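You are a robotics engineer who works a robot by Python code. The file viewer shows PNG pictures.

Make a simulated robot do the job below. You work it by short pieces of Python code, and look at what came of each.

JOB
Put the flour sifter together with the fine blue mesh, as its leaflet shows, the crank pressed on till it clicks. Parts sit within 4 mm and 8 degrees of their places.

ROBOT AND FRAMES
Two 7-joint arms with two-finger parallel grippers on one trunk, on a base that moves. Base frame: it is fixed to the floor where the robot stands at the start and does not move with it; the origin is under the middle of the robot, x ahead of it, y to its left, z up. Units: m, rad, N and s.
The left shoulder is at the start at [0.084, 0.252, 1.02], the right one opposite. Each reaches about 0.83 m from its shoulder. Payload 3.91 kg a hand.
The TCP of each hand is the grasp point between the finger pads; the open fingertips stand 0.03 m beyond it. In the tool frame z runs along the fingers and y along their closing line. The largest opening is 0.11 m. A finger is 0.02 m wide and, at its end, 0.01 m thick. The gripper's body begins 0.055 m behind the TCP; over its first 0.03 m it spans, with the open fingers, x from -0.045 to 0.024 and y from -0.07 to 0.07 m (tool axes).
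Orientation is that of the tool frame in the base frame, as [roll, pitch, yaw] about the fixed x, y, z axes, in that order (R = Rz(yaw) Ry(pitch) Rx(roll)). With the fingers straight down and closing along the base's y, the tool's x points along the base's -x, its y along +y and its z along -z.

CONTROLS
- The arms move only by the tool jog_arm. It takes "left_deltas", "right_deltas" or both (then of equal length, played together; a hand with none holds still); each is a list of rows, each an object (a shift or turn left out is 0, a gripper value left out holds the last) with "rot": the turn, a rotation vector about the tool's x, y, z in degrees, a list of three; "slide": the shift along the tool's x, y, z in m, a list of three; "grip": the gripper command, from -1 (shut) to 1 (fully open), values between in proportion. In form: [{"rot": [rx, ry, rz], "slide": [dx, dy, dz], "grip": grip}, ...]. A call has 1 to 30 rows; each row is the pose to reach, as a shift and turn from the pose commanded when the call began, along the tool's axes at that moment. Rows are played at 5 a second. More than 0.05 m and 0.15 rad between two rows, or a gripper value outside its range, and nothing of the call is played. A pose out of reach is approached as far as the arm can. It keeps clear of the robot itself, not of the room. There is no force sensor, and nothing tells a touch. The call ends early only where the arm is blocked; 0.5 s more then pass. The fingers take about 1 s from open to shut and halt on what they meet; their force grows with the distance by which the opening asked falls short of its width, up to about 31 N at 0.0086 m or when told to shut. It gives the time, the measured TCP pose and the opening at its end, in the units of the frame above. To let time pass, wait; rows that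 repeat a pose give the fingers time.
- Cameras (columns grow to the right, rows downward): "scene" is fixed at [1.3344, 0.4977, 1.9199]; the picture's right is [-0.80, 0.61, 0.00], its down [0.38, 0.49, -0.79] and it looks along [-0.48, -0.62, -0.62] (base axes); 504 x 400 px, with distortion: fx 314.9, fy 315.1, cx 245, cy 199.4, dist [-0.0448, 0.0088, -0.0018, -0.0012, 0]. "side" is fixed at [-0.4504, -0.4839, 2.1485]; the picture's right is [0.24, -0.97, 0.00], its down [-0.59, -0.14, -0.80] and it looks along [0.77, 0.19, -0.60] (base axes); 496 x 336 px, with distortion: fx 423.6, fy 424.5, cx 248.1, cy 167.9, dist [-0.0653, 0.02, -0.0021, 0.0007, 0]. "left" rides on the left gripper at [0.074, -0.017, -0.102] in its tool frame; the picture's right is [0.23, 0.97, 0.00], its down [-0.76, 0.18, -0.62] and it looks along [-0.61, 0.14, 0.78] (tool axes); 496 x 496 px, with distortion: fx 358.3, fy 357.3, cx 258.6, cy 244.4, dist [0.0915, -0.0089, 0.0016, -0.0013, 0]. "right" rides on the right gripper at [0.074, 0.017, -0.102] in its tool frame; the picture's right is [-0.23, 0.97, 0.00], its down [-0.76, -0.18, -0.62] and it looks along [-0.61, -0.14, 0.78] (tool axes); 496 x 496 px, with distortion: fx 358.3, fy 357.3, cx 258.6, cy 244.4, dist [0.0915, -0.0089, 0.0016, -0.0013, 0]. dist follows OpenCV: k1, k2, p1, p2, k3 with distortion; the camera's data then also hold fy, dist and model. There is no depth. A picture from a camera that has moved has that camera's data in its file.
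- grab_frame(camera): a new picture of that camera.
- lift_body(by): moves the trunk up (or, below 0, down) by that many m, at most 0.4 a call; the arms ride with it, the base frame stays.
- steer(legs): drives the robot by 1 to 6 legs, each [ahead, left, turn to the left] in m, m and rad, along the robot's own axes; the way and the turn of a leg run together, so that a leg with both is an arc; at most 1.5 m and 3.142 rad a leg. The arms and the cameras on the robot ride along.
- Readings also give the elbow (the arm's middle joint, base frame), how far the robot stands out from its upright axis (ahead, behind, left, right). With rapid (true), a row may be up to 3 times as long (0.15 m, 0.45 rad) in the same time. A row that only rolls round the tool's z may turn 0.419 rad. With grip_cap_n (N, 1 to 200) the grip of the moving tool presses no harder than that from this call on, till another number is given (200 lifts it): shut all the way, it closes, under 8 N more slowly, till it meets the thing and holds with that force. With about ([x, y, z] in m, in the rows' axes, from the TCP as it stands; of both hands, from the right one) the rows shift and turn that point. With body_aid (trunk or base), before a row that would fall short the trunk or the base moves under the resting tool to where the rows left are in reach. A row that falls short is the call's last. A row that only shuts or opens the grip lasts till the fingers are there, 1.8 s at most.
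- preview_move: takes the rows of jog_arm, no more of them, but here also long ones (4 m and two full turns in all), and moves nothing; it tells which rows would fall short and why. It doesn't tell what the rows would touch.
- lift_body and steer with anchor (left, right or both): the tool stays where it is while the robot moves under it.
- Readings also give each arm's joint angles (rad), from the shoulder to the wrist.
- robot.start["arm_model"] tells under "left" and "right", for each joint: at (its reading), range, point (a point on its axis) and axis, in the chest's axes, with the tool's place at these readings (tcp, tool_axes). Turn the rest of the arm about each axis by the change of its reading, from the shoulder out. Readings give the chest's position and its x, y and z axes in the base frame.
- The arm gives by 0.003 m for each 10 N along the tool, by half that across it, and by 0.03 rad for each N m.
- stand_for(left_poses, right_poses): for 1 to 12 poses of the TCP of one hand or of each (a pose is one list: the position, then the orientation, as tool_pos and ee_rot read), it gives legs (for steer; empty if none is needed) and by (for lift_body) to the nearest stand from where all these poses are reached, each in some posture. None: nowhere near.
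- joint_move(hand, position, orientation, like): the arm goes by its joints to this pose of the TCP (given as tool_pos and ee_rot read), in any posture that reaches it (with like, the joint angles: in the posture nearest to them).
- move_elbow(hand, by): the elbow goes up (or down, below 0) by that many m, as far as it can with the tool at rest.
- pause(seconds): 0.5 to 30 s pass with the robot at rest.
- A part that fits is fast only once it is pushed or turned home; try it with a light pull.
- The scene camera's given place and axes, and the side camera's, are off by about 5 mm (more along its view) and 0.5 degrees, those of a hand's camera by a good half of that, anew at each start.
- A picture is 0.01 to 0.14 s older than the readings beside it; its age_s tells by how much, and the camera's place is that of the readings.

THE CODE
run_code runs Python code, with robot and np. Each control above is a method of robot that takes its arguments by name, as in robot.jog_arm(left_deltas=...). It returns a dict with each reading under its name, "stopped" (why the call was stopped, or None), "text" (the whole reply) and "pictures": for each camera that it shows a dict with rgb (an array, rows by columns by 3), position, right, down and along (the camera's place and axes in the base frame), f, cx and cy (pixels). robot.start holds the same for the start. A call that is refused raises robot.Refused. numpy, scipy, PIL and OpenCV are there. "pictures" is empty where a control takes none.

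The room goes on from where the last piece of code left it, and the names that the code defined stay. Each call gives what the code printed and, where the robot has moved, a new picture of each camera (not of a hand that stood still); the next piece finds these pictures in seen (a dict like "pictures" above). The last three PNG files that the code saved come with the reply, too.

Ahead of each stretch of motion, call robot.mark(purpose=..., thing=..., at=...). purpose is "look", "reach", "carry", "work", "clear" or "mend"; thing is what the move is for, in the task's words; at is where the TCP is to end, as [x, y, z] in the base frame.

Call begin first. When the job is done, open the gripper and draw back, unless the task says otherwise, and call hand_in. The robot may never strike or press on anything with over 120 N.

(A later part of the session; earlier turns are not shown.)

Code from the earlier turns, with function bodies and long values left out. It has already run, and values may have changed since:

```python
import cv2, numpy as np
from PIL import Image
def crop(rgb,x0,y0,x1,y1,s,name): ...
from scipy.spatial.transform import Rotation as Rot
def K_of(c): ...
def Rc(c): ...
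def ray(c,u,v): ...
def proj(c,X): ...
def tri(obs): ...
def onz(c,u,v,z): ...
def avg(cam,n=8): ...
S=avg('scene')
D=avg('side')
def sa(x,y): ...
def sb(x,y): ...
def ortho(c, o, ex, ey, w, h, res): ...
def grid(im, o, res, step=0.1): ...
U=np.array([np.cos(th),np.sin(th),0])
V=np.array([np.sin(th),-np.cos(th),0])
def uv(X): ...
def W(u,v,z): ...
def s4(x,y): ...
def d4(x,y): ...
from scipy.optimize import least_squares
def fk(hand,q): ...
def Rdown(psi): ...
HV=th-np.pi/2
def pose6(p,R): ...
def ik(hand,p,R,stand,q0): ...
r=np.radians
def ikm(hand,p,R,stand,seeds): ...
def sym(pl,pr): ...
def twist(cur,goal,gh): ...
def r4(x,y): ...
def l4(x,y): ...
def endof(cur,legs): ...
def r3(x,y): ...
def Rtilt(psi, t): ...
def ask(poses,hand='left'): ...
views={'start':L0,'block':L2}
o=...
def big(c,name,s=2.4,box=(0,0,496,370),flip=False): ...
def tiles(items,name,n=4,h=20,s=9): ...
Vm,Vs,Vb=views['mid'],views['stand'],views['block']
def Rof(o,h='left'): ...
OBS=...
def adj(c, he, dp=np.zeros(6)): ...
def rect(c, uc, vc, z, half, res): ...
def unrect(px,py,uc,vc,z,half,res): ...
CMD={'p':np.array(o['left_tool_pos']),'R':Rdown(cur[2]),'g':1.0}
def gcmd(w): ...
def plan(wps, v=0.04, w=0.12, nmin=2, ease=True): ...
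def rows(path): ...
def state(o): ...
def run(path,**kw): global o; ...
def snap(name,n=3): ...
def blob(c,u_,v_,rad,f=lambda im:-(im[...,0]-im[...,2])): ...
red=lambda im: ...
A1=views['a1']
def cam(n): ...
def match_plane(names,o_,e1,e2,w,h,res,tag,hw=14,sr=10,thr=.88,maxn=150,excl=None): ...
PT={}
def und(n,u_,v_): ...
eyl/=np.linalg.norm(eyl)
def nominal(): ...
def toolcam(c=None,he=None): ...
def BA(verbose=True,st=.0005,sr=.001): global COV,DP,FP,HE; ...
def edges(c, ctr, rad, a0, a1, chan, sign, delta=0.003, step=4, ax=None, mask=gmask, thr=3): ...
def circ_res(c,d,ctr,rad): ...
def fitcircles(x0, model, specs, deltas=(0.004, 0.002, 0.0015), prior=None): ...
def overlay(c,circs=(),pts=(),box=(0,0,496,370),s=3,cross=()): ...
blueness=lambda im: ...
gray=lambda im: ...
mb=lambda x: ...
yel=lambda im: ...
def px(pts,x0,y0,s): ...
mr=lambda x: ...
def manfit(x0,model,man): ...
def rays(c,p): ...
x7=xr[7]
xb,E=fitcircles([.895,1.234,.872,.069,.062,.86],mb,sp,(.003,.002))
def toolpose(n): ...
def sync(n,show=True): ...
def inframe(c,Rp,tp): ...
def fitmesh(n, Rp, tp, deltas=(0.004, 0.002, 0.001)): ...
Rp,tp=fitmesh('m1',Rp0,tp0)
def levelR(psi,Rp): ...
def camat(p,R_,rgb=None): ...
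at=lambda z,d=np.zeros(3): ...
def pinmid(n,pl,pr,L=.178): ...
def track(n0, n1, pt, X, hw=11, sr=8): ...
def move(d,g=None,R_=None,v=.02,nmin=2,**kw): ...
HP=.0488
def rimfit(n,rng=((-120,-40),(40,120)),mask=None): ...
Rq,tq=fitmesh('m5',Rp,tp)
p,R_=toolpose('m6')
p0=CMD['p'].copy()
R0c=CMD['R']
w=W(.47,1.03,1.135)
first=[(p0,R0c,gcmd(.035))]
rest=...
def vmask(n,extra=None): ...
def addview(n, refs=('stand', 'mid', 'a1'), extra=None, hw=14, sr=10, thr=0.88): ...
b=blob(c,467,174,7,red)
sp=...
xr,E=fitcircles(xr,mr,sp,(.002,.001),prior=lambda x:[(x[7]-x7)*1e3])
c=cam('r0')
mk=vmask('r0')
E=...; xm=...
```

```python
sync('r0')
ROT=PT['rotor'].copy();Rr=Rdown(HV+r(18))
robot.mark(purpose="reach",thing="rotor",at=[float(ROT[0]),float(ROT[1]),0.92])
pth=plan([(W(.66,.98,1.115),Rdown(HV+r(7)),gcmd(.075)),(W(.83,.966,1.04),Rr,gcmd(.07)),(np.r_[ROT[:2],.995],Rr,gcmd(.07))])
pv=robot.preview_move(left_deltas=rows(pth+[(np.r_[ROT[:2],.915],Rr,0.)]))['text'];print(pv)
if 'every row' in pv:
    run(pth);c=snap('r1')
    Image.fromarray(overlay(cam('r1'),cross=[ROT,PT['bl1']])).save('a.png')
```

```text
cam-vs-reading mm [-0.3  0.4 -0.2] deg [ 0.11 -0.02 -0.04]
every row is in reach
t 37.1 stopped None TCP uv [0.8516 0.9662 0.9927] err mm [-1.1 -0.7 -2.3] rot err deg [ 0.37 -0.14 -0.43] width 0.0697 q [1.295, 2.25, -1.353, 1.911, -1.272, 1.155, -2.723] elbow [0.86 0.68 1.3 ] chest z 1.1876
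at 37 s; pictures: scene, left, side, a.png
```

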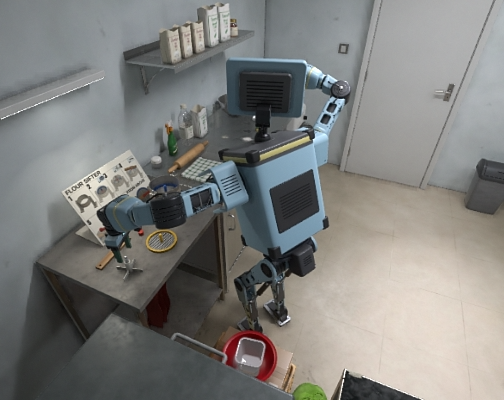

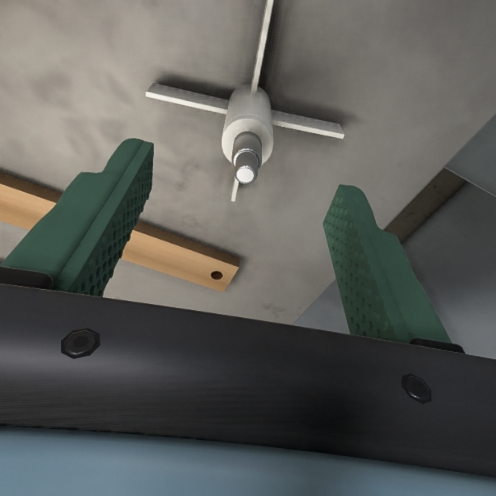

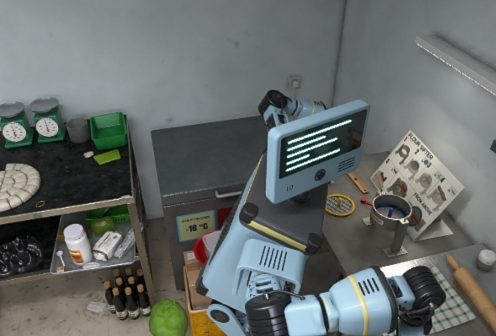

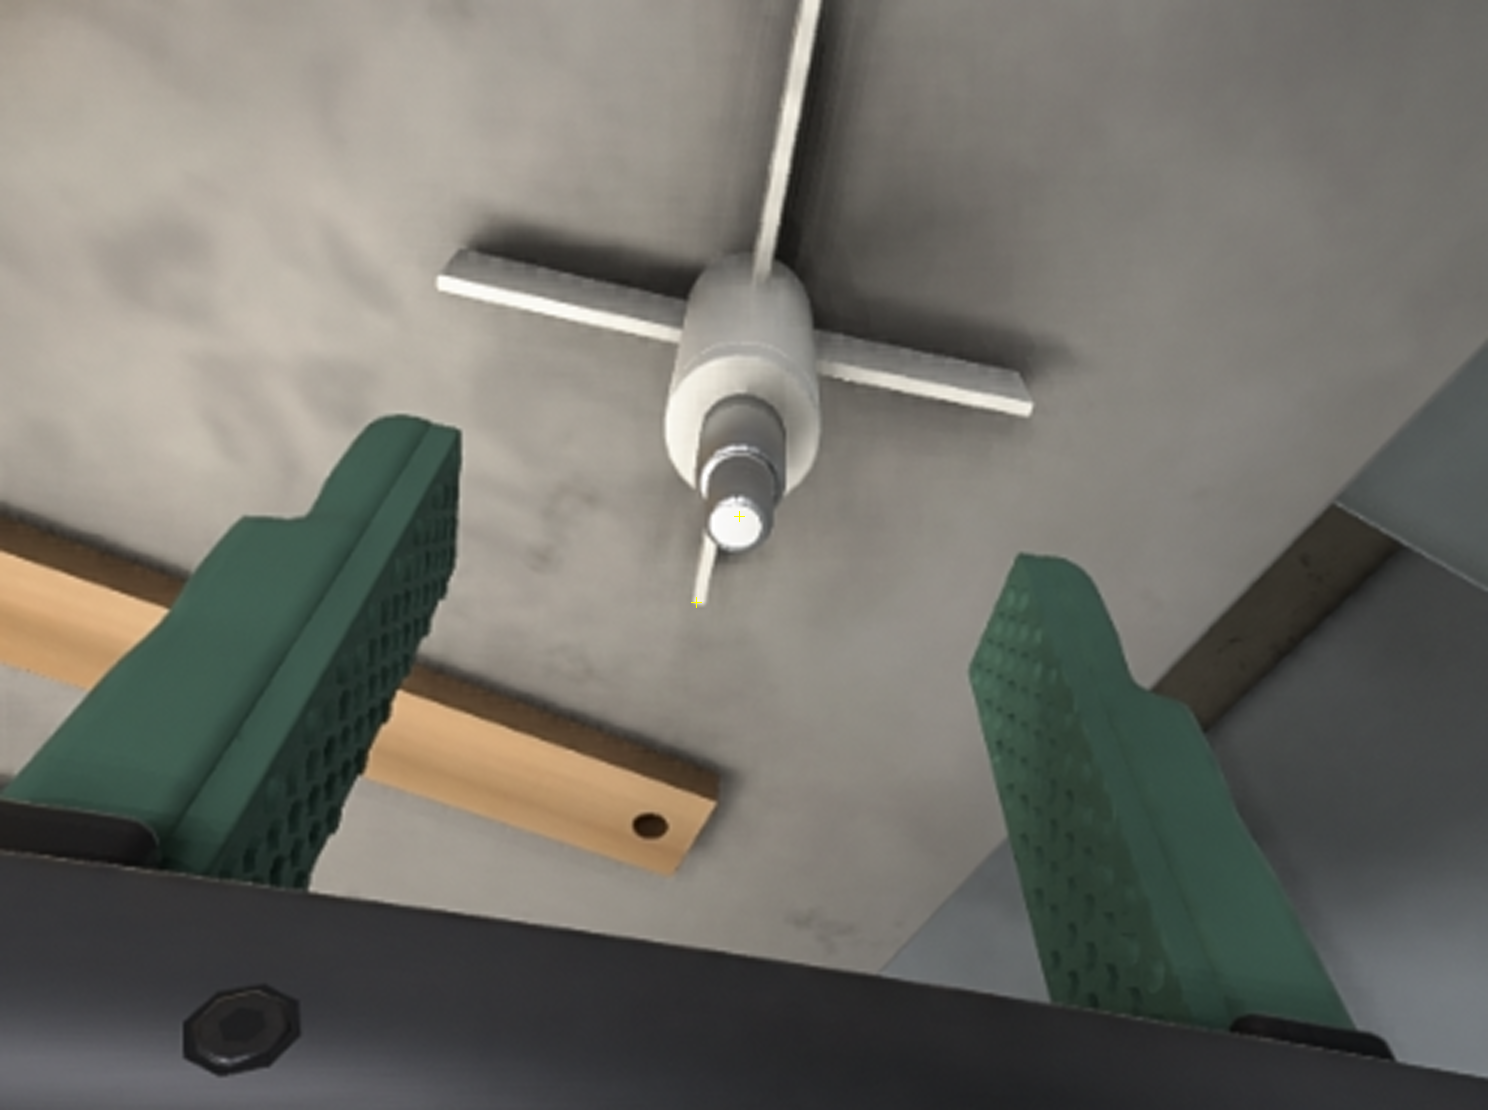

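```python
c=views['r1'];b=blob(c,216.5,275,8,red);OBS['h1'].append(('r1',*b))
tiles([(c,244.7,174.3),(c,233,201),(c,145.5,94),(c,343.7,136),(Vm,360.5,103),(Vm,448,82),(Vb,193.5,194),(Vb,260,200.5),(A1,492,7),(c,*b)],'a.png',n=5,h=16,s=9)
big(c,'b.png',9,(205,75,290,205))
```

```text
at 37 s; pictures: a.png, b.png
```

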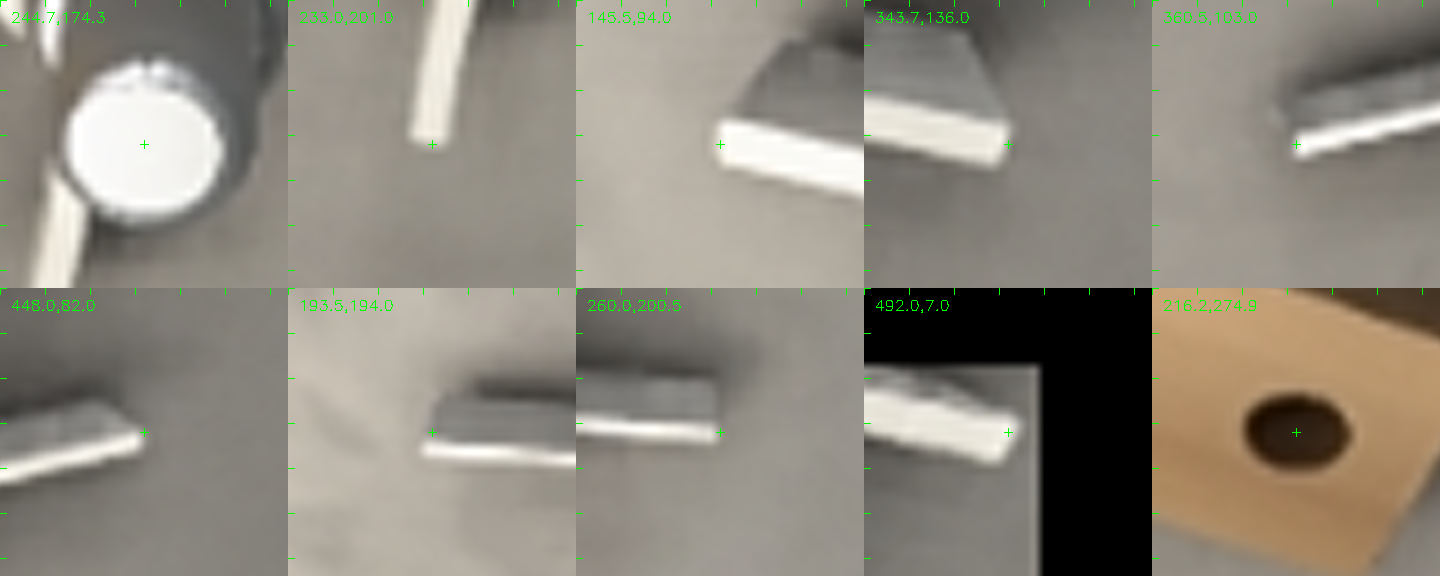

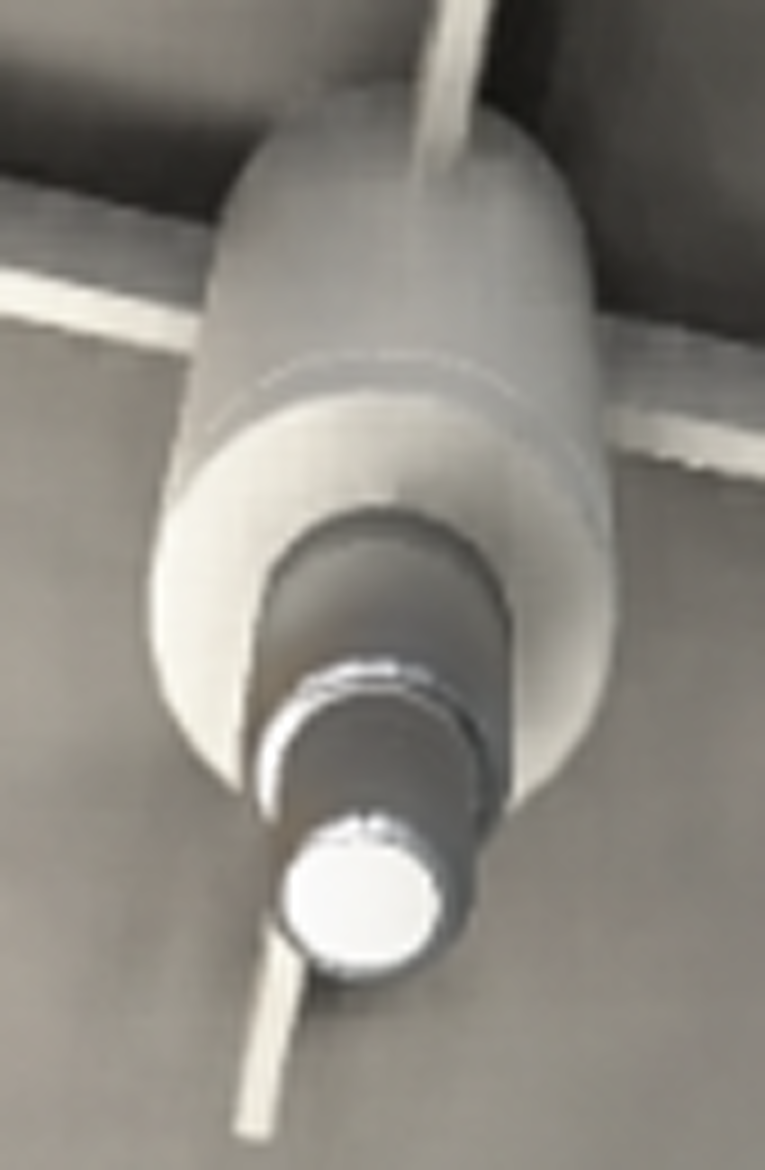

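```python
OBS['rotor'].append(('r1',244.7,174.9));OBS['bl1'].append(('r1',232.6,201.1))
OBS['blR']=[('r1',145.2,93.8),('mid',360.2,103.1),('block',192.3,195.9)];OBS['blL']=[('r1',343.4,136.1),('mid',447.8,82.8),('block',259.9,200.7),('a1',492.4,7.9)]
BA()
c=cam('r1');RX=uv(PT['rotor']);print('blade mid',uv((PT['blL']+PT['blR'])/2),np.linalg.norm(PT['blL']-PT['blR']),np.degrees(np.arctan2(-(PT['blL']-PT['blR'])@V,(PT['blL']-PT['blR'])@U)))
P9=lambda pts:px(pts,205,75,9)
man=[('r1','hub',P9([(152,620),(175,505),(270,420),(380,392),(500,430),(590,530),(615,630),(580,740),(520,805),(235,800),(175,720)])),
('r1','base',P9([(240,180),(300,110),(380,80),(500,110),(570,190)])),('r1','sh0',P9([(262,590),(300,532),(385,507),(470,540),(512,620)])),
('r1','sh1',P9([(258,780),(285,700),(375,662),(465,700)])),('r1','tip',P9([(285,905),(320,850),(365,835),(440,900),(400,958),(355,968),(305,950)]))]
mrot=lambda x:{'hub':(W(RX[0],RX[1],x[0]),x[1]),'base':(W(RX[0],RX[1],x[2]),x[1]),'sh0':(W(RX[0],RX[1],x[0]),x[3]),'sh1':(W(RX[0],RX[1],x[4]),x[5]),'tip':(W(RX[0],RX[1],x[6]),x[7])}
xo=manfit([.92,.013,.862,.006,.94,.005,.95,.004],mrot,man);print(xo)
Image.fromarray(overlay(c,mrot(xo).values(),box=(205,75,290,205),s=9)).save('a.png')
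```

```text
HE mm/mrad [ 4.76 -0.02  8.82 -0.51  2.17 -0.58] sd [0.24 0.51 1.27 1.37 1.27 0.94] tool axes [-4.25  5.87  6.92] finger [-0.32  0.79 -0.02] [ 0.29  0.05 -0.13 -0.16  0.09  0.01 -0.13  0.22] cost 43.2
  a1 [-0.48 -0.11  0.61 -0.47 -0.36 -0.85]
  block [-0.39  0.49  0.15 -0.92 -0.93  0.63]
  m1 [-0.02  0.41  0.07 -0.43  0.13 -0.79]
  m2 [-0.02 -0.42 -0.15  0.37 -0.65 -0.07]
  mid [ 0.07 -0.59 -0.87  1.51  0.56  0.6 ]
  r0 [ 0.26  0.56  0.05 -0.97  0.23  0.46]
  r1 [ 0.17 -0.56  0.02  0.45 -0.04  0.22]
  stand [ 0.13 -0.02 -0.04  0.64  0.92 -0.51]
pinL [0.5316 1.0634 1.0455] [0.5  0.71 1.37] [0.09, 0.31, 0.09]
pinR [0.3546 1.0689 1.047 ] [0.51 0.88 1.43] [0.04, 0.01, 0.03]
hub [0.6577 1.0715 0.8787] [0.71 0.76 1.59] [0.15, 0.04, 0.12]
knob [0.6161 1.1205 0.9006] [0.83 0.82 1.8 ] [0.23, 0.37, 0.32]
rotor [0.8526 0.9675 0.9504] [0.67 0.6  1.42] [0.27, 0.29, 0.09, 0.07]
yel [0.6549 0.9524 0.9078] [0.65 0.81 1.92] [0.17, 0.2]
h2 [0.718  1.1098 0.872 ] [0.73 0.76 1.55] [0.1, 0.14, 0.05, 0.12]
hm [0.8065 1.102  0.8722] [0.89 0.81 1.86] [0.07, 0.04, 0.05]
h1 [0.8951 1.0947 0.8726] [0.86 0.72 1.5 ] [0.16, 0.27, 0.05, 0.07, 0.11]
BL [0.8005 1.1749 0.8674] [1.11 1.09 2.15] [0.1, 0.08, 0.19]
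bl1 [0.8717 1.0223 0.8787] [0.79 0.68 1.54] [0.14, 0.42, 0.07]
boltL [0.5366 1.0318 0.8648] [0.64 0.8  1.95] [0.03, 0.05]
blR [0.7981 0.9865 0.8786] [0.69 0.71 1.63] [0.04, 0.1, 0.01]
blL [0.9077 0.9488 0.8775] [0.81 0.63 1.6 ] [0.05, 0.27, 0.05, 0.07]
blade mid [0.8529 0.9676 0.878 ] 0.11590487670214795 19.009828165972714
rms 0.2
[0.9188 0.0128 0.8594 0.007  0.936  0.0057 0.9506 0.0035]
at 37 s; pictures: a.png
```

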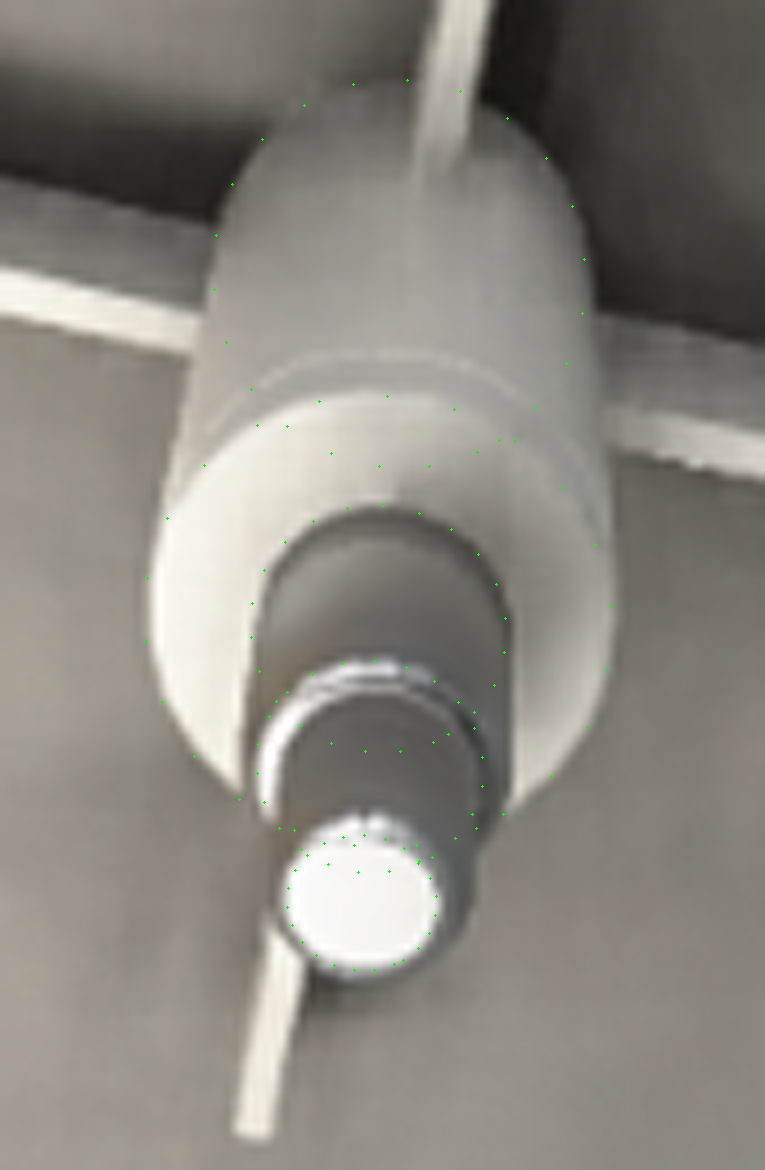

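```python
sync('r1')
Rr=Rdown(HV+r(19));gp=W(RX[0]+.0001,RX[1],.918)
robot.mark(purpose="reach",thing="rotor",at=[float(x) for x in gp])
run(plan([(gp+[0,0,.035],Rr,gcmd(.055)),(gp,Rr,gcmd(.045))],v=.022)+[(gp,Rr,-1.)])
snap('r2');big(views['r2'],'a.png',3)
```

```text
cam-vs-reading mm [ 0.9 -0.1  0.7] deg [-0.12 -0.04  0.11]
t 39.0 stopped None TCP uv [0.8534 0.9682 0.9177] err mm [ 0.7  0.7 -0.3] rot err deg [0.14 0.05 0.52] width 0.0251 q [1.269, 2.143, -1.518, 1.883, -1.356, 0.958, -2.651] elbow [0.86 0.71 1.28] chest z 1.1876
at 39 s; pictures: scene, left, side, a.png
```

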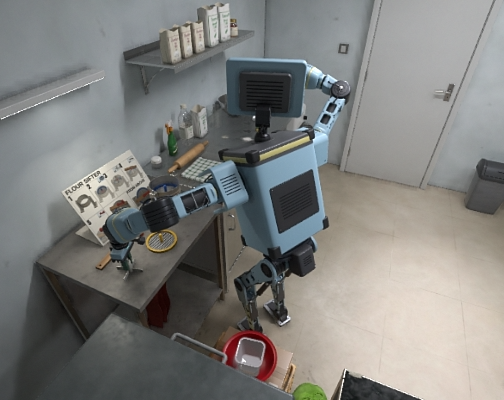

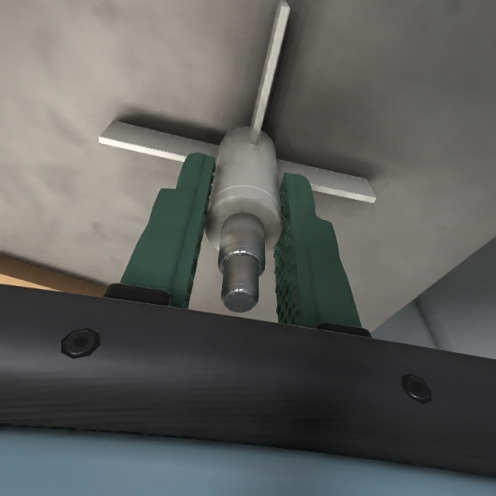

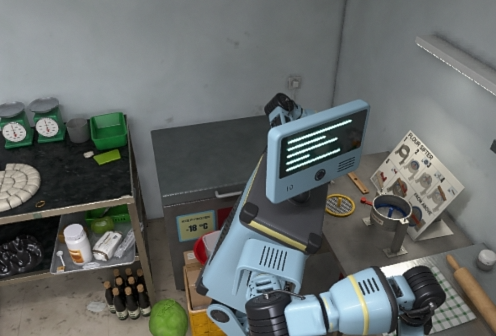

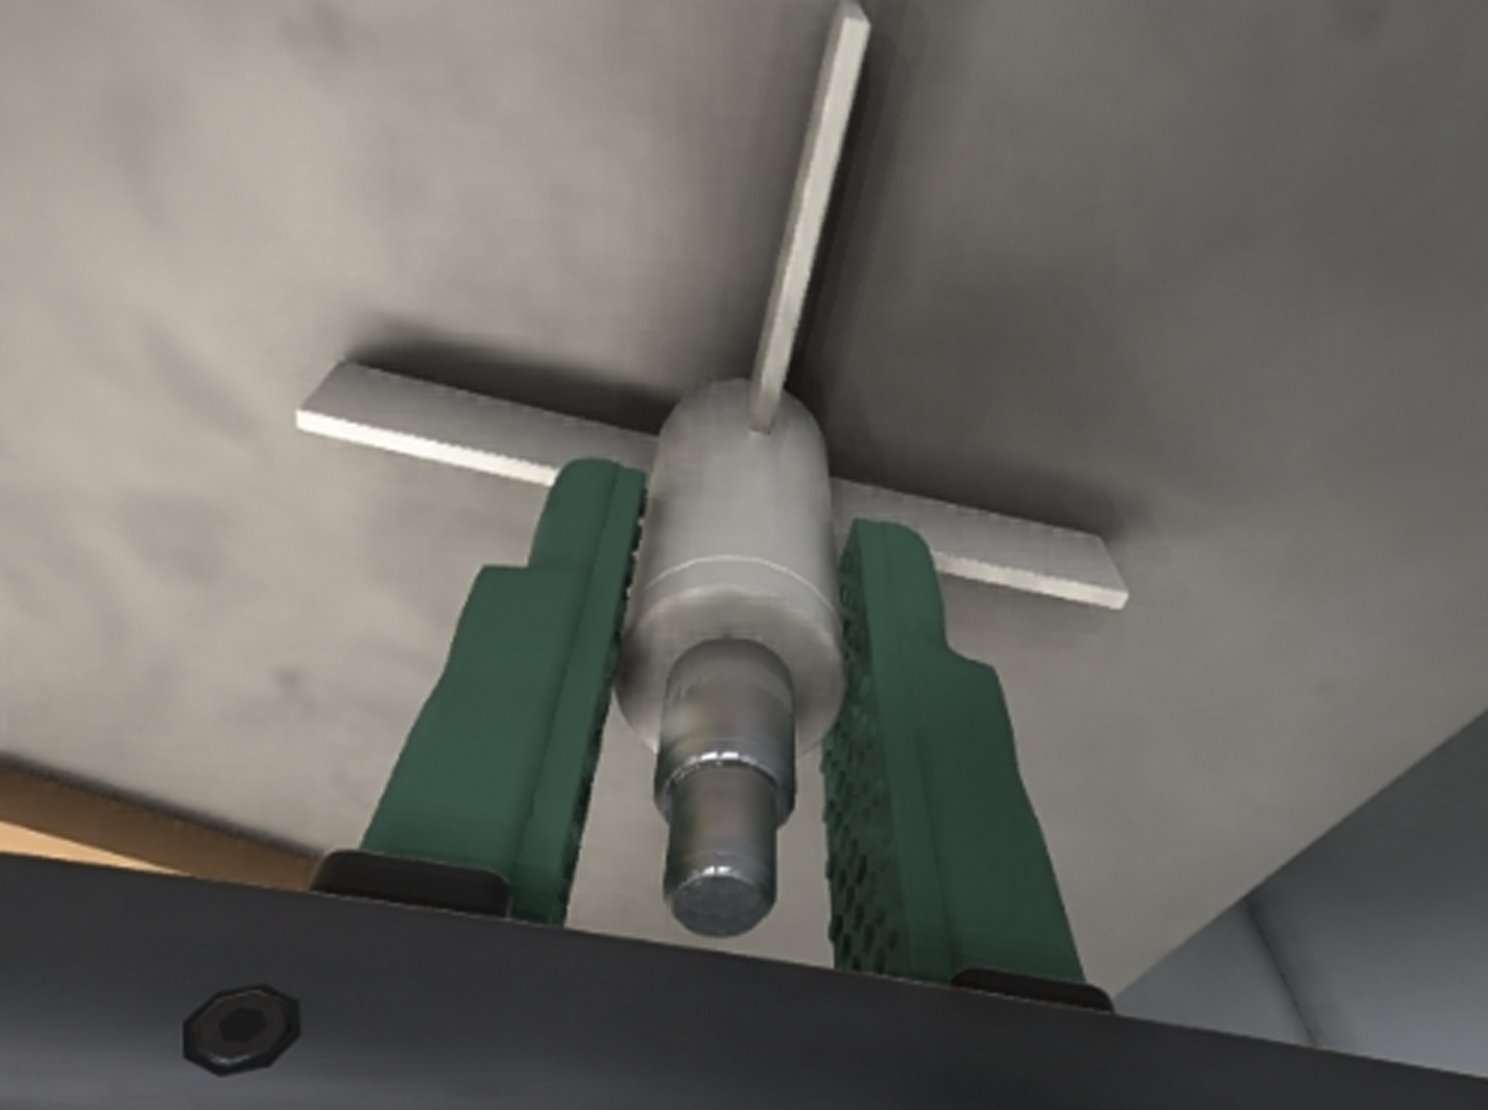

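```python
sync('r2');p0=CMD['p'].copy()
POST=W(xm[0]-.0001,xm[1]+.0005,0);Rb=Rdown(HV+r(2))
robot.mark(purpose="carry",thing="rotor",at=[float(POST[0]),float(POST[1]),1.028])
run(plan([(p0+[0,0,.05],CMD['R'],-1.),(W(.76,.99,1.08),Rdown(HV+r(15)),-1.),(W(.60,1.04,1.138),Rdown(HV+r(8)),-1.),(POST+.015*U+[0,0,1.127],Rb,-1.),(POST+[0,0,1.105],Rb,-1.),(POST+[0,0,1.086],Rb,-1.)],v=.032))
c=snap('r3')
Image.fromarray(overlay(cam('r3'),[mr(xr)['o'],mb(xm)['it']],cross=[PT['pinL'],PT['pinR'],POST+[0,0,1.0135]])).save('a.png')
```

```text
cam-vs-reading mm [ 0.2 -0.6  0.9] deg [-0.03  0.1   0.07]
t 43.1 stopped None TCP uv [0.4404 1.0629 1.0871] err mm [-1.  -3.5  1.1] rot err deg [-0.11  0.04 -0.18] width 0.0 q [-0.115, 2.327, 0.452, 1.969, -1.009, 1.187, -1.995] elbow [0.69 0.91 1.38] chest z 1.1897
at 43 s; pictures: scene, left, side, a.png
```

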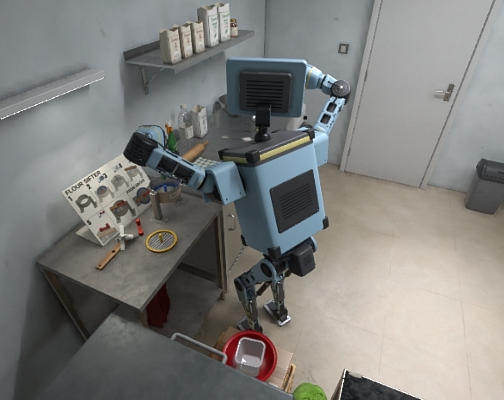

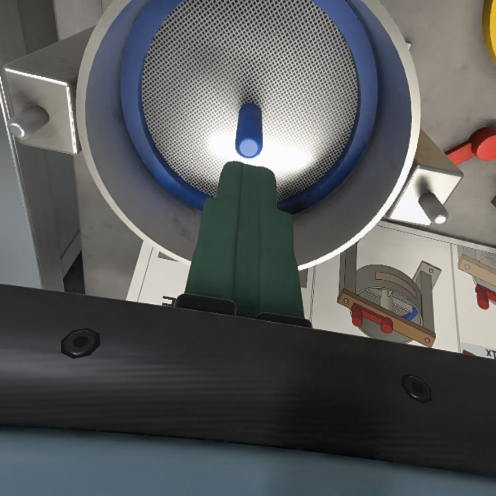

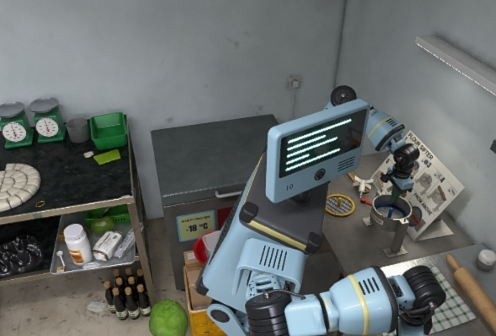

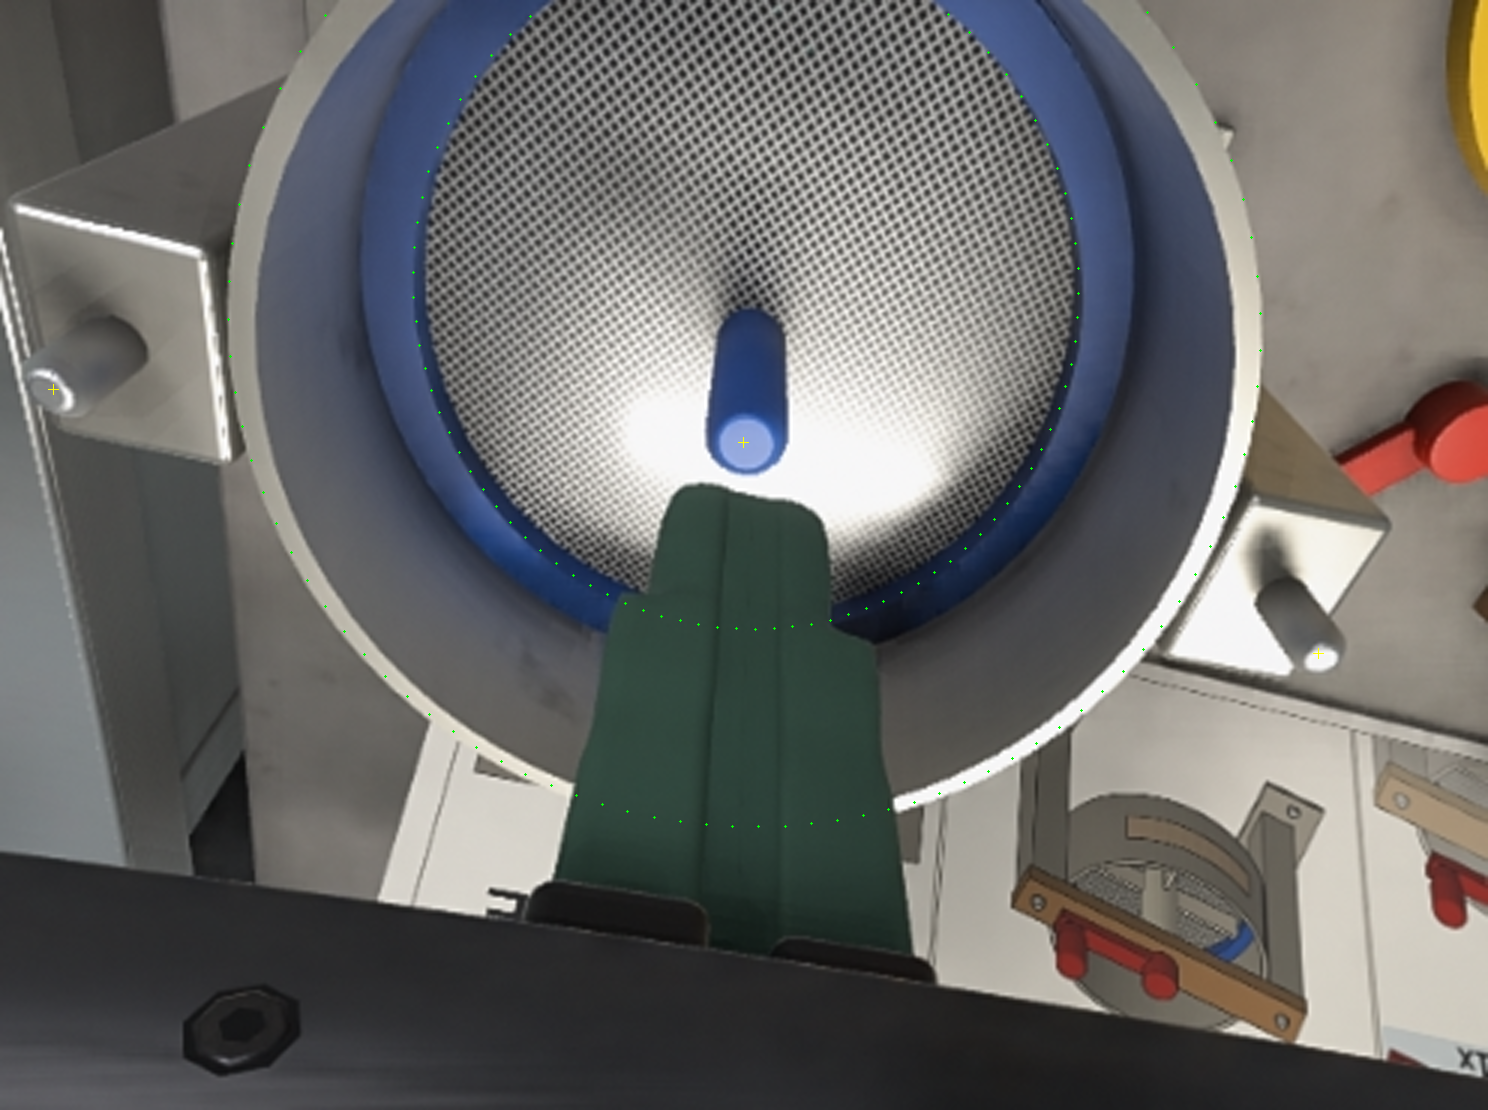

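```python
S4=avg('scene',6);D4=avg('side',6)
crop(S4['rgb'],85,205,185,285,11,'a.png');crop(D4['rgb'],320,155,400,225,13,'b.png')
print(o['text'])
```

```text
time: 43.1
left_tool_pos: [0.8684, -0.7547, 1.0871]
left_ee_rot: [3.141, 0.002, 2.065]
left_gripper_width: 0.0
left_joint angles: [-0.115, 2.327, 0.452, 1.969, -1.009, 1.187, -1.995]
left_elbow: [1.0261, -0.5078, 1.3755]
right_tool_pos: [0.1319, -0.7066, 1.2614]
right_ee_rot: [3.141, 0.003, 1.566]
right_gripper_width: 0.1097
right_joint angles: [0.253, 2.231, 0.464, 1.724, 2.267, -1.705, 0.408]
right_elbow: [0.035, -0.4214, 1.3883]
left joints allow a turn about the tool's z of: [1.047, -5.061]
trunk travel left (down, up): [-0.44, 0.074]
robot x, y, heading: [0.5417, -0.3159, -1.572]
stands out: [0.488, 0.28, 0.566, 0.585]
chest position: [0.5406, -0.3483, 1.1897]
chest axes: [[-0.0045, -0.9268, -0.3756], [1.0, -0.0048, -0.0001], [-0.0017, -0.3756, 0.9268]]
at 43 s; pictures: a.png, b.png
```

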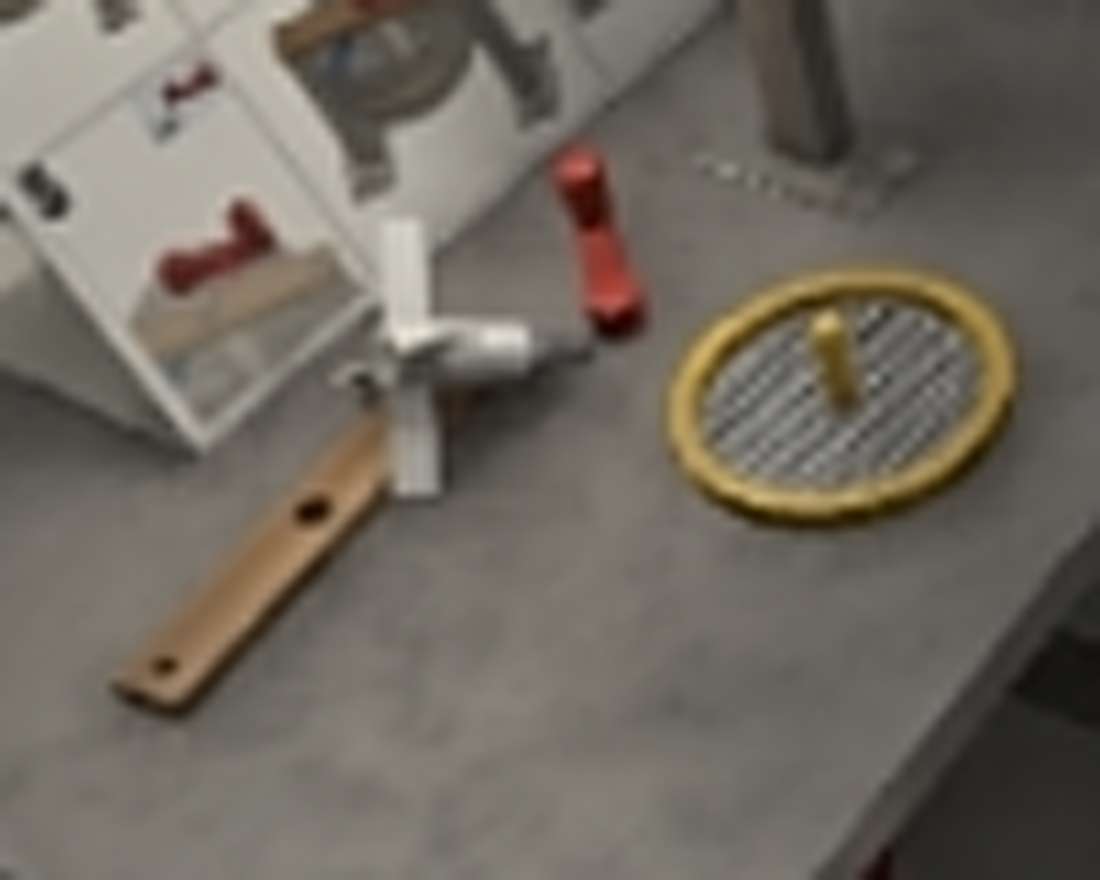

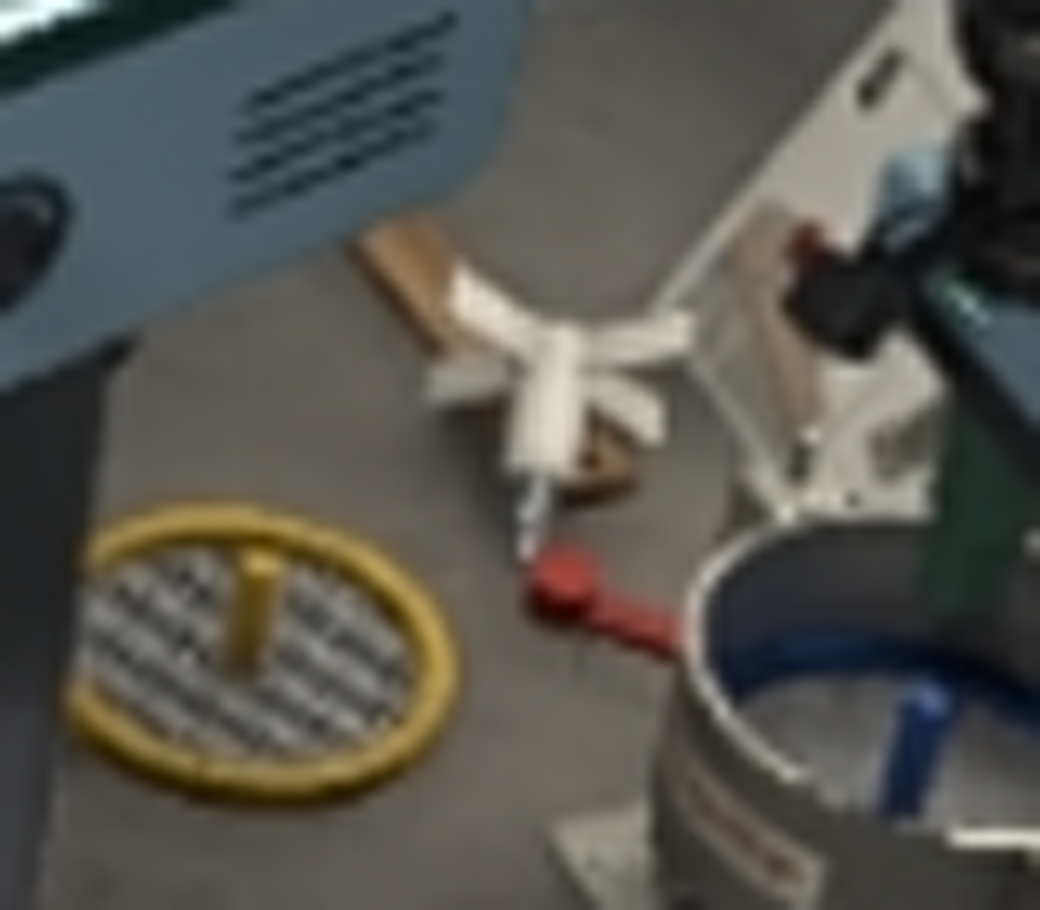

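```python
t=toolcam(views['r2'])
rp=np.array([[0,0,.0905],[0,-.058,.018],[0,.058,.018]])
ob=np.array([[239.5,299.8],[98.5,139.7],[375,200]])
def f(x):
    R_=np.diag([-1,1,-1.])@Rot.from_rotvec(x[3:]).as_matrix();return np.r_[(proj(t,rp@R_.T+x[:3])-ob).ravel(),x[3:5]/.02]
s=least_squares(f,[0,0,.058,0,0,0]);print('rotor base in tool frame',s.x[:3],np.degrees(s.x[3:]),s.fun)
# correct the fixed cameras by the points that the hand camera has measured
def fixcam(c,obs):
    f=lambda x:np.r_[np.concatenate([proj(adj(c,x),X)[0]-p for X,p in obs])/.4,x[:3]/.007,x[3:]/.01]
    s=least_squares(f,np.zeros(6),x_scale=1e-3);print(s.x,np.abs(s.fun[:-6]).max()*.4);return s.x
bl=W(xb[0],xb[1],.9095)
HS=fixcam(S,[(X,np.array(sa(*p)[1:])) for X,p in [(PT['yel'],(652,523)),(PT['hm'],(418,606)),(PT['h1'],(350,677)),(PT['h2'],(481,541)),(PT['rotor'],(477,634)),(PT['BL'],(365,580)),(PT['hub'],(553,510)),(PT['knob'],(540,452)),(bl,(223,598))]])
HD=fixcam(D,[(X,np.array(sb(*p)[1:])) for X,p in [(PT['yel'],(250,415)),(PT['hm'],(329,320)),(PT['h1'],(285,266)),(PT['h2'],(376,377)),(PT['rotor'],(190,250)),(PT['BL'],(401,320)),(PT['hub'],(365,425)),(bl,(418,218))]])
Sc,Dc=adj(S4,HS),adj(D4,HD)
def rotor_pts(): return {'tip':[0,0,.0905],'hubtop':[0,0,.059],'base':[0,0,0],'b0':[.058,0,.010],'b1':[0,.058,.010],'b2':[-.058,0,.010],'b3':[0,-.058,.010]}
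ps=lambda x,y:px([(x,y)],85,205,11)[0];pd=lambda x,y:px([(x,y)],320,155,13)[0]
for n,a,b in [('tip',(592,350),(528,560)),('hubtop',(528,350),(542,468)),('up far',(405,218),(690,328)),('low near',(418,493),(428,388)),('up near',(405,345),(455,283)),('low far',(340,375),(660,425)),('hm',(312,511),None),('h1',(164,665),None),('hub',(615,300),(565,580))]:
    if b is None: print(n,uv(onz(Sc,*ps(*a),.872)));continue
    X,e=tri([(Sc,*ps(*a)),(Dc,*pd(*b))]);print(n,uv(X),e)
```

```text
rotor base in tool frame [ 0.0001 -0.0001  0.0592] [-0.066  -0.6716 -0.2539] [-0.0374  0.1433  0.1229 -0.0884 -0.0781 -0.1457 -0.0576 -0.5861]
[ 0.0003 -0.0006  0.0018  0.0042  0.0045  0.0035] 0.44089449401923275
[ 0.0035  0.0002 -0.0011 -0.0041  0.0063 -0.0018] 0.7949547077710406
tip [0.6795 1.0691 0.8669] [0.0008, 0.0008]
hubtop [0.7037 1.0805 0.8854] [0.003, 0.003]
up far [0.7047 1.1287 0.9411] [0.0013, 0.0013]
low near [0.7773 1.0758 0.8668] [0.0008, 0.0008]
up near [0.7602 1.0714 0.9344] [0.0059, 0.0059]
low far [0.7402 1.1523 0.8666] [0.0025, 0.0025]
hm [0.8072 1.1044 0.872 ]
h1 [0.8945 1.0976 0.872 ]
hub [0.6577 1.0719 0.8763] [0.0002, 0.0002]
at 43 s; pictures: none, as the robot has not moved
```

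```python
def boxpts(x0,x1,y0,y1,z0,z1,st=.008):
    g=np.meshgrid(*[np.linspace(a,b,max(2,int((b-a)/st)+1)) for a,b in((x0,x1),(y0,y1),(z0,z1))]);return np.stack([a.ravel() for a in g],1)
def handpts(w):
    sph=np.random.RandomState(0).randn(300,3);sph/=np.linalg.norm(sph,axis=1)[:,None]
    return {'finger':np.vstack([boxpts(-.01,.01,w/2,w/2+.012,.008,.03,.004),boxpts(-.01,.01,-w/2-.012,-w/2,.008,.03,.004),boxpts(-.012,.012,w/2,w/2+.024,-.055,.008),boxpts(-.012,.012,-w/2-.024,-w/2,-.055,.008)]),
     'body':np.vstack([boxpts(-.045,.024,-.07,.07,-.085,-.055),boxpts(-.05,.045,-.08,.08,-.13,-.085)]),'cam':boxpts(.05,.10,-.045,.012,-.135,-.085),'wrist':np.array([0,0,-.19])+.065*sph}
def segd(Q,a,b):
    a,b=np.array(a),np.array(b);t=np.clip((Q-a)@(b-a)/((b-a)@(b-a)),0,1);return np.linalg.norm(Q-a-t[:,None]*(b-a),axis=1)
def boxd(Q,lo,hi): return np.linalg.norm(np.maximum(0,np.maximum(np.array(lo)-Q,Q-np.array(hi))),axis=1)
def cyld(Q,c,r0,r1,z0,z1):
    rr=np.hypot(Q[:,0]-c[0],Q[:,1]-c[1]);return np.hypot(np.maximum(0,np.maximum(r0-rr,rr-r1)),np.maximum(0,np.maximum(z0-Q[:,2],Q[:,2]-z1)))
def obst(Q):
    Lq=np.c_[Q[:,0],(Q[:,1]-1.175)*.49+(Q[:,2]-.867)*.872,(Q[:,1]-1.175)*.872-(Q[:,2]-.867)*.49]
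    return {'table':boxd(Q,[.27,.8,.8],[1.0,1.4,.86]),'rim':cyld(Q,xr,.072,.0755,.96,1.027),'postL':np.minimum(boxd(Q,[.519,1.048,.86],[.545,1.079,1.032]),cyld(Q,[.5316,1.0634],0,.004,1.03,1.047)),'postR':np.minimum(boxd(Q,[.341,1.053,.86],[.367,1.084,1.032]),cyld(Q,[.3546,1.069],0,.004,1.03,1.047)),
     'leaflet':boxd(Lq,[.385,0,0],[.801,.3,.01]),'yellow':np.minimum(cyld(Q,[.655,.952],0,.071,.86,.872),cyld(Q,[.655,.952],0,.007,.86,.909)),'crank':np.minimum(cyld(Q,[.6577,1.0715],0,.012,.86,.879),cyld(Q,[.616,1.1205],0,.011,.86,.901)),
     'bar':boxd(np.c_[(Q[:,:2]-[.8065,1.102])@np.array([[.9964,.085],[-.085,.9964]]),Q[:,2]],[-.102,-.016,.86],[.102,.016,.872]),'freezer':boxd(Q,[.96,0,0],[1.7,.8,.85])}
def clear(path,extra=None,skip=()):
    best={}
    for i,(p,R_,g) in enumerate(path):
        hp=handpts(max((g+1)/2*.11,.014))
        if extra is not None: hp['part']=extra
        for k,q in hp.items():
            X=q@R_.T+p;Q=np.c_[X@U,X@V,X[:,2]]
            for n,d in obst(Q).items():
                if n not in skip and d.min()<best.get((k,n),(.035,))[0]: best[(k,n)]=(round(float(d.min()),3),i)
    print(len(path),'rows; clearances under 35 mm:',sorted(best.items(),key=lambda a:a[1]))
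sync('r3')
tip=W(.6795,1.0691,.8655);O_=W(.7505,1.110,.906);a_=(tip-O_)/np.linalg.norm(tip-O_);print(np.linalg.norm(tip-O_),np.degrees(np.arcsin(a_[2])))
G=O_+.038*a_;Rg=Rtilt(HV+r(60),r(35));gp=G-.02*Rg[:,2]
look=(W(.655,1.045,1.02),Rtilt(HV+r(50),r(22)),gcmd(.075))
p1=plan([(W(.53,1.045,1.115),Rtilt(HV+r(20),r(6)),gcmd(.035)),(W(.62,1.04,1.075),Rtilt(HV+r(40),r(15)),gcmd(.065)),look],v=.035)
clear(p1);CM=dict(CMD)
full=[p1[len(p1)//2],look,(gp-.06*Rg[:,2],Rg,gcmd(.05)),(gp,Rg,gcmd(.05))];clear(full)
for psi in(-70,-45,-20,10,35):
    Rf=Rtilt(HV+r(psi),r(70))@Rot.from_euler('z',np.pi).as_matrix();pf=W(.84,.95,.90)-.02*Rf[:,2]
    Rh=Rot.from_matrix(Rg.T@Rf).as_rotvec();
    if Rh[2]>0: Rh=Rh*(1-2*np.pi/np.linalg.norm(Rh))
    seq=full+[(gp+[0,0,.09],Rg,-1.)]+[((gp+[0,0,.09])*(1-s)+s*(pf+[0,0,.09]),Rg@Rot.from_rotvec(Rh*s).as_matrix(),-1.) for s in(.25,.5,.75,1)]+[(pf,Rf,-1.)]
    print(psi,np.degrees(np.linalg.norm(Rh)).round(),robot.preview_move(left_deltas=rows(seq))['text'][:400]);clear(seq[4:])
```

```text
cam-vs-reading mm [0.4 0.2 1.2] deg [-0.1   0.03  0.04]
0.09140054704431494 -26.30213326532721
8 rows; clearances under 35 mm: [(('finger', 'postL'), (0.03, 3))]
4 rows; clearances under 35 mm: [(('finger', 'bar'), (0.003, 3)), (('cam', 'postL'), (0.004, 2)), (('body', 'postL'), (0.005, 2)), (('cam', 'rim'), (0.011, 2)), (('finger', 'table'), (0.015, 3)), (('wrist', 'postL'), (0.017, 3)), (('body', 'rim'), (0.029, 2)), (('finger', 'postL'), (0.031, 0))]
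-70 113.0 every row is in reach
6 rows; clearances under 35 mm: [(('cam', 'postL'), (0.014, 0)), (('body', 'table'), (0.023, 5)), (('finger', 'table'), (0.027, 5))]
-45 122.0 every row is in reach
6 rows; clearances under 35 mm: [(('cam', 'postL'), (0.014, 0)), (('body', 'table'), (0.023, 5)), (('finger', 'table'), (0.027, 5))]
-20 134.0 every row is in reach
6 rows; clearances under 35 mm: [(('cam', 'postL'), (0.014, 0)), (('body', 'table'), (0.023, 5)), (('finger', 'table'), (0.027, 5))]
10 150.0 left hand would fall short: row 9 (row 9: joint 2, 5 at its end (1 is at the shoulder); short by 0.031 m and 3.543 rad; another posture of the arm reaches the last pose; with body_aid the robot looks for a place from which the rows are in reach)
6 rows; clearances under 35 mm: [(('cam', 'postL'), (0.014, 0)), (('body', 'table'), (0.023, 5)), (('finger', 'table'), (0.027, 5))]
35 165.0 left hand would fall short: row 8, 9, 10 (row 8: joint 2, 4, 5 at its end (1 is at the shoulder); short by 0.009 m and 0.122 rad; another posture of the arm reaches the last pose; with body_aid the robot looks for a place from which the rows are in reach)
6 rows; clearances under 35 mm: [(('cam', 'postL'), (0.014, 0)), (('body', 'yellow'), (0.017, 5)), (('body', 'table'), (0.023, 5)), (('finger', 'table'), (0.027, 5))]
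at 43 s; pictures: scene, side
```

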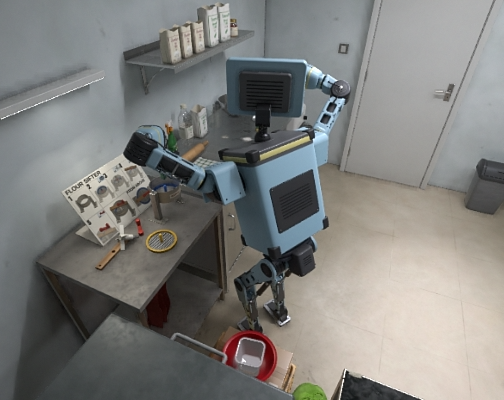

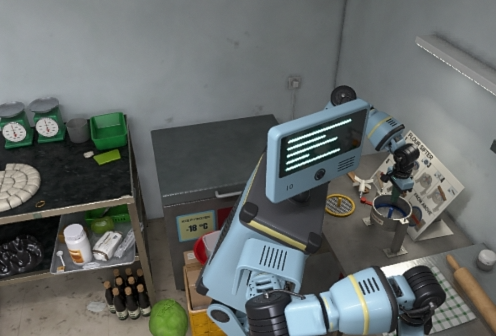

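```python
look=(W(.685,1.065,1.005),Rtilt(HV+r(55),r(22)),gcmd(.075))
p1=plan([(W(.53,1.05,1.12),Rtilt(HV+r(18),r(5)),gcmd(.035)),(W(.64,1.055,1.085),Rtilt(HV+r(40),r(13)),gcmd(.065)),look],v=.033)
clear(p1)
robot.mark(purpose="mend",thing="rotor",at=[float(x) for x in gp])
run(p1);c=snap('f1');big(c,'a.png',3)
```

```text
10 rows; clearances under 35 mm: [(('cam', 'postL'), (0.026, 9))]
t 45.6 stopped None TCP uv [0.6852 1.0677 1.0013] err mm [ 0.2  2.7 -3.7] rot err deg [-0.12 -0.16 -0.15] width 0.075 q [0.532, 2.051, -0.494, 2.176, -1.73, 1.173, -1.152] elbow [0.81 0.83 1.33] chest z 1.1894
at 46 s; pictures: scene, left, side, a.png
```

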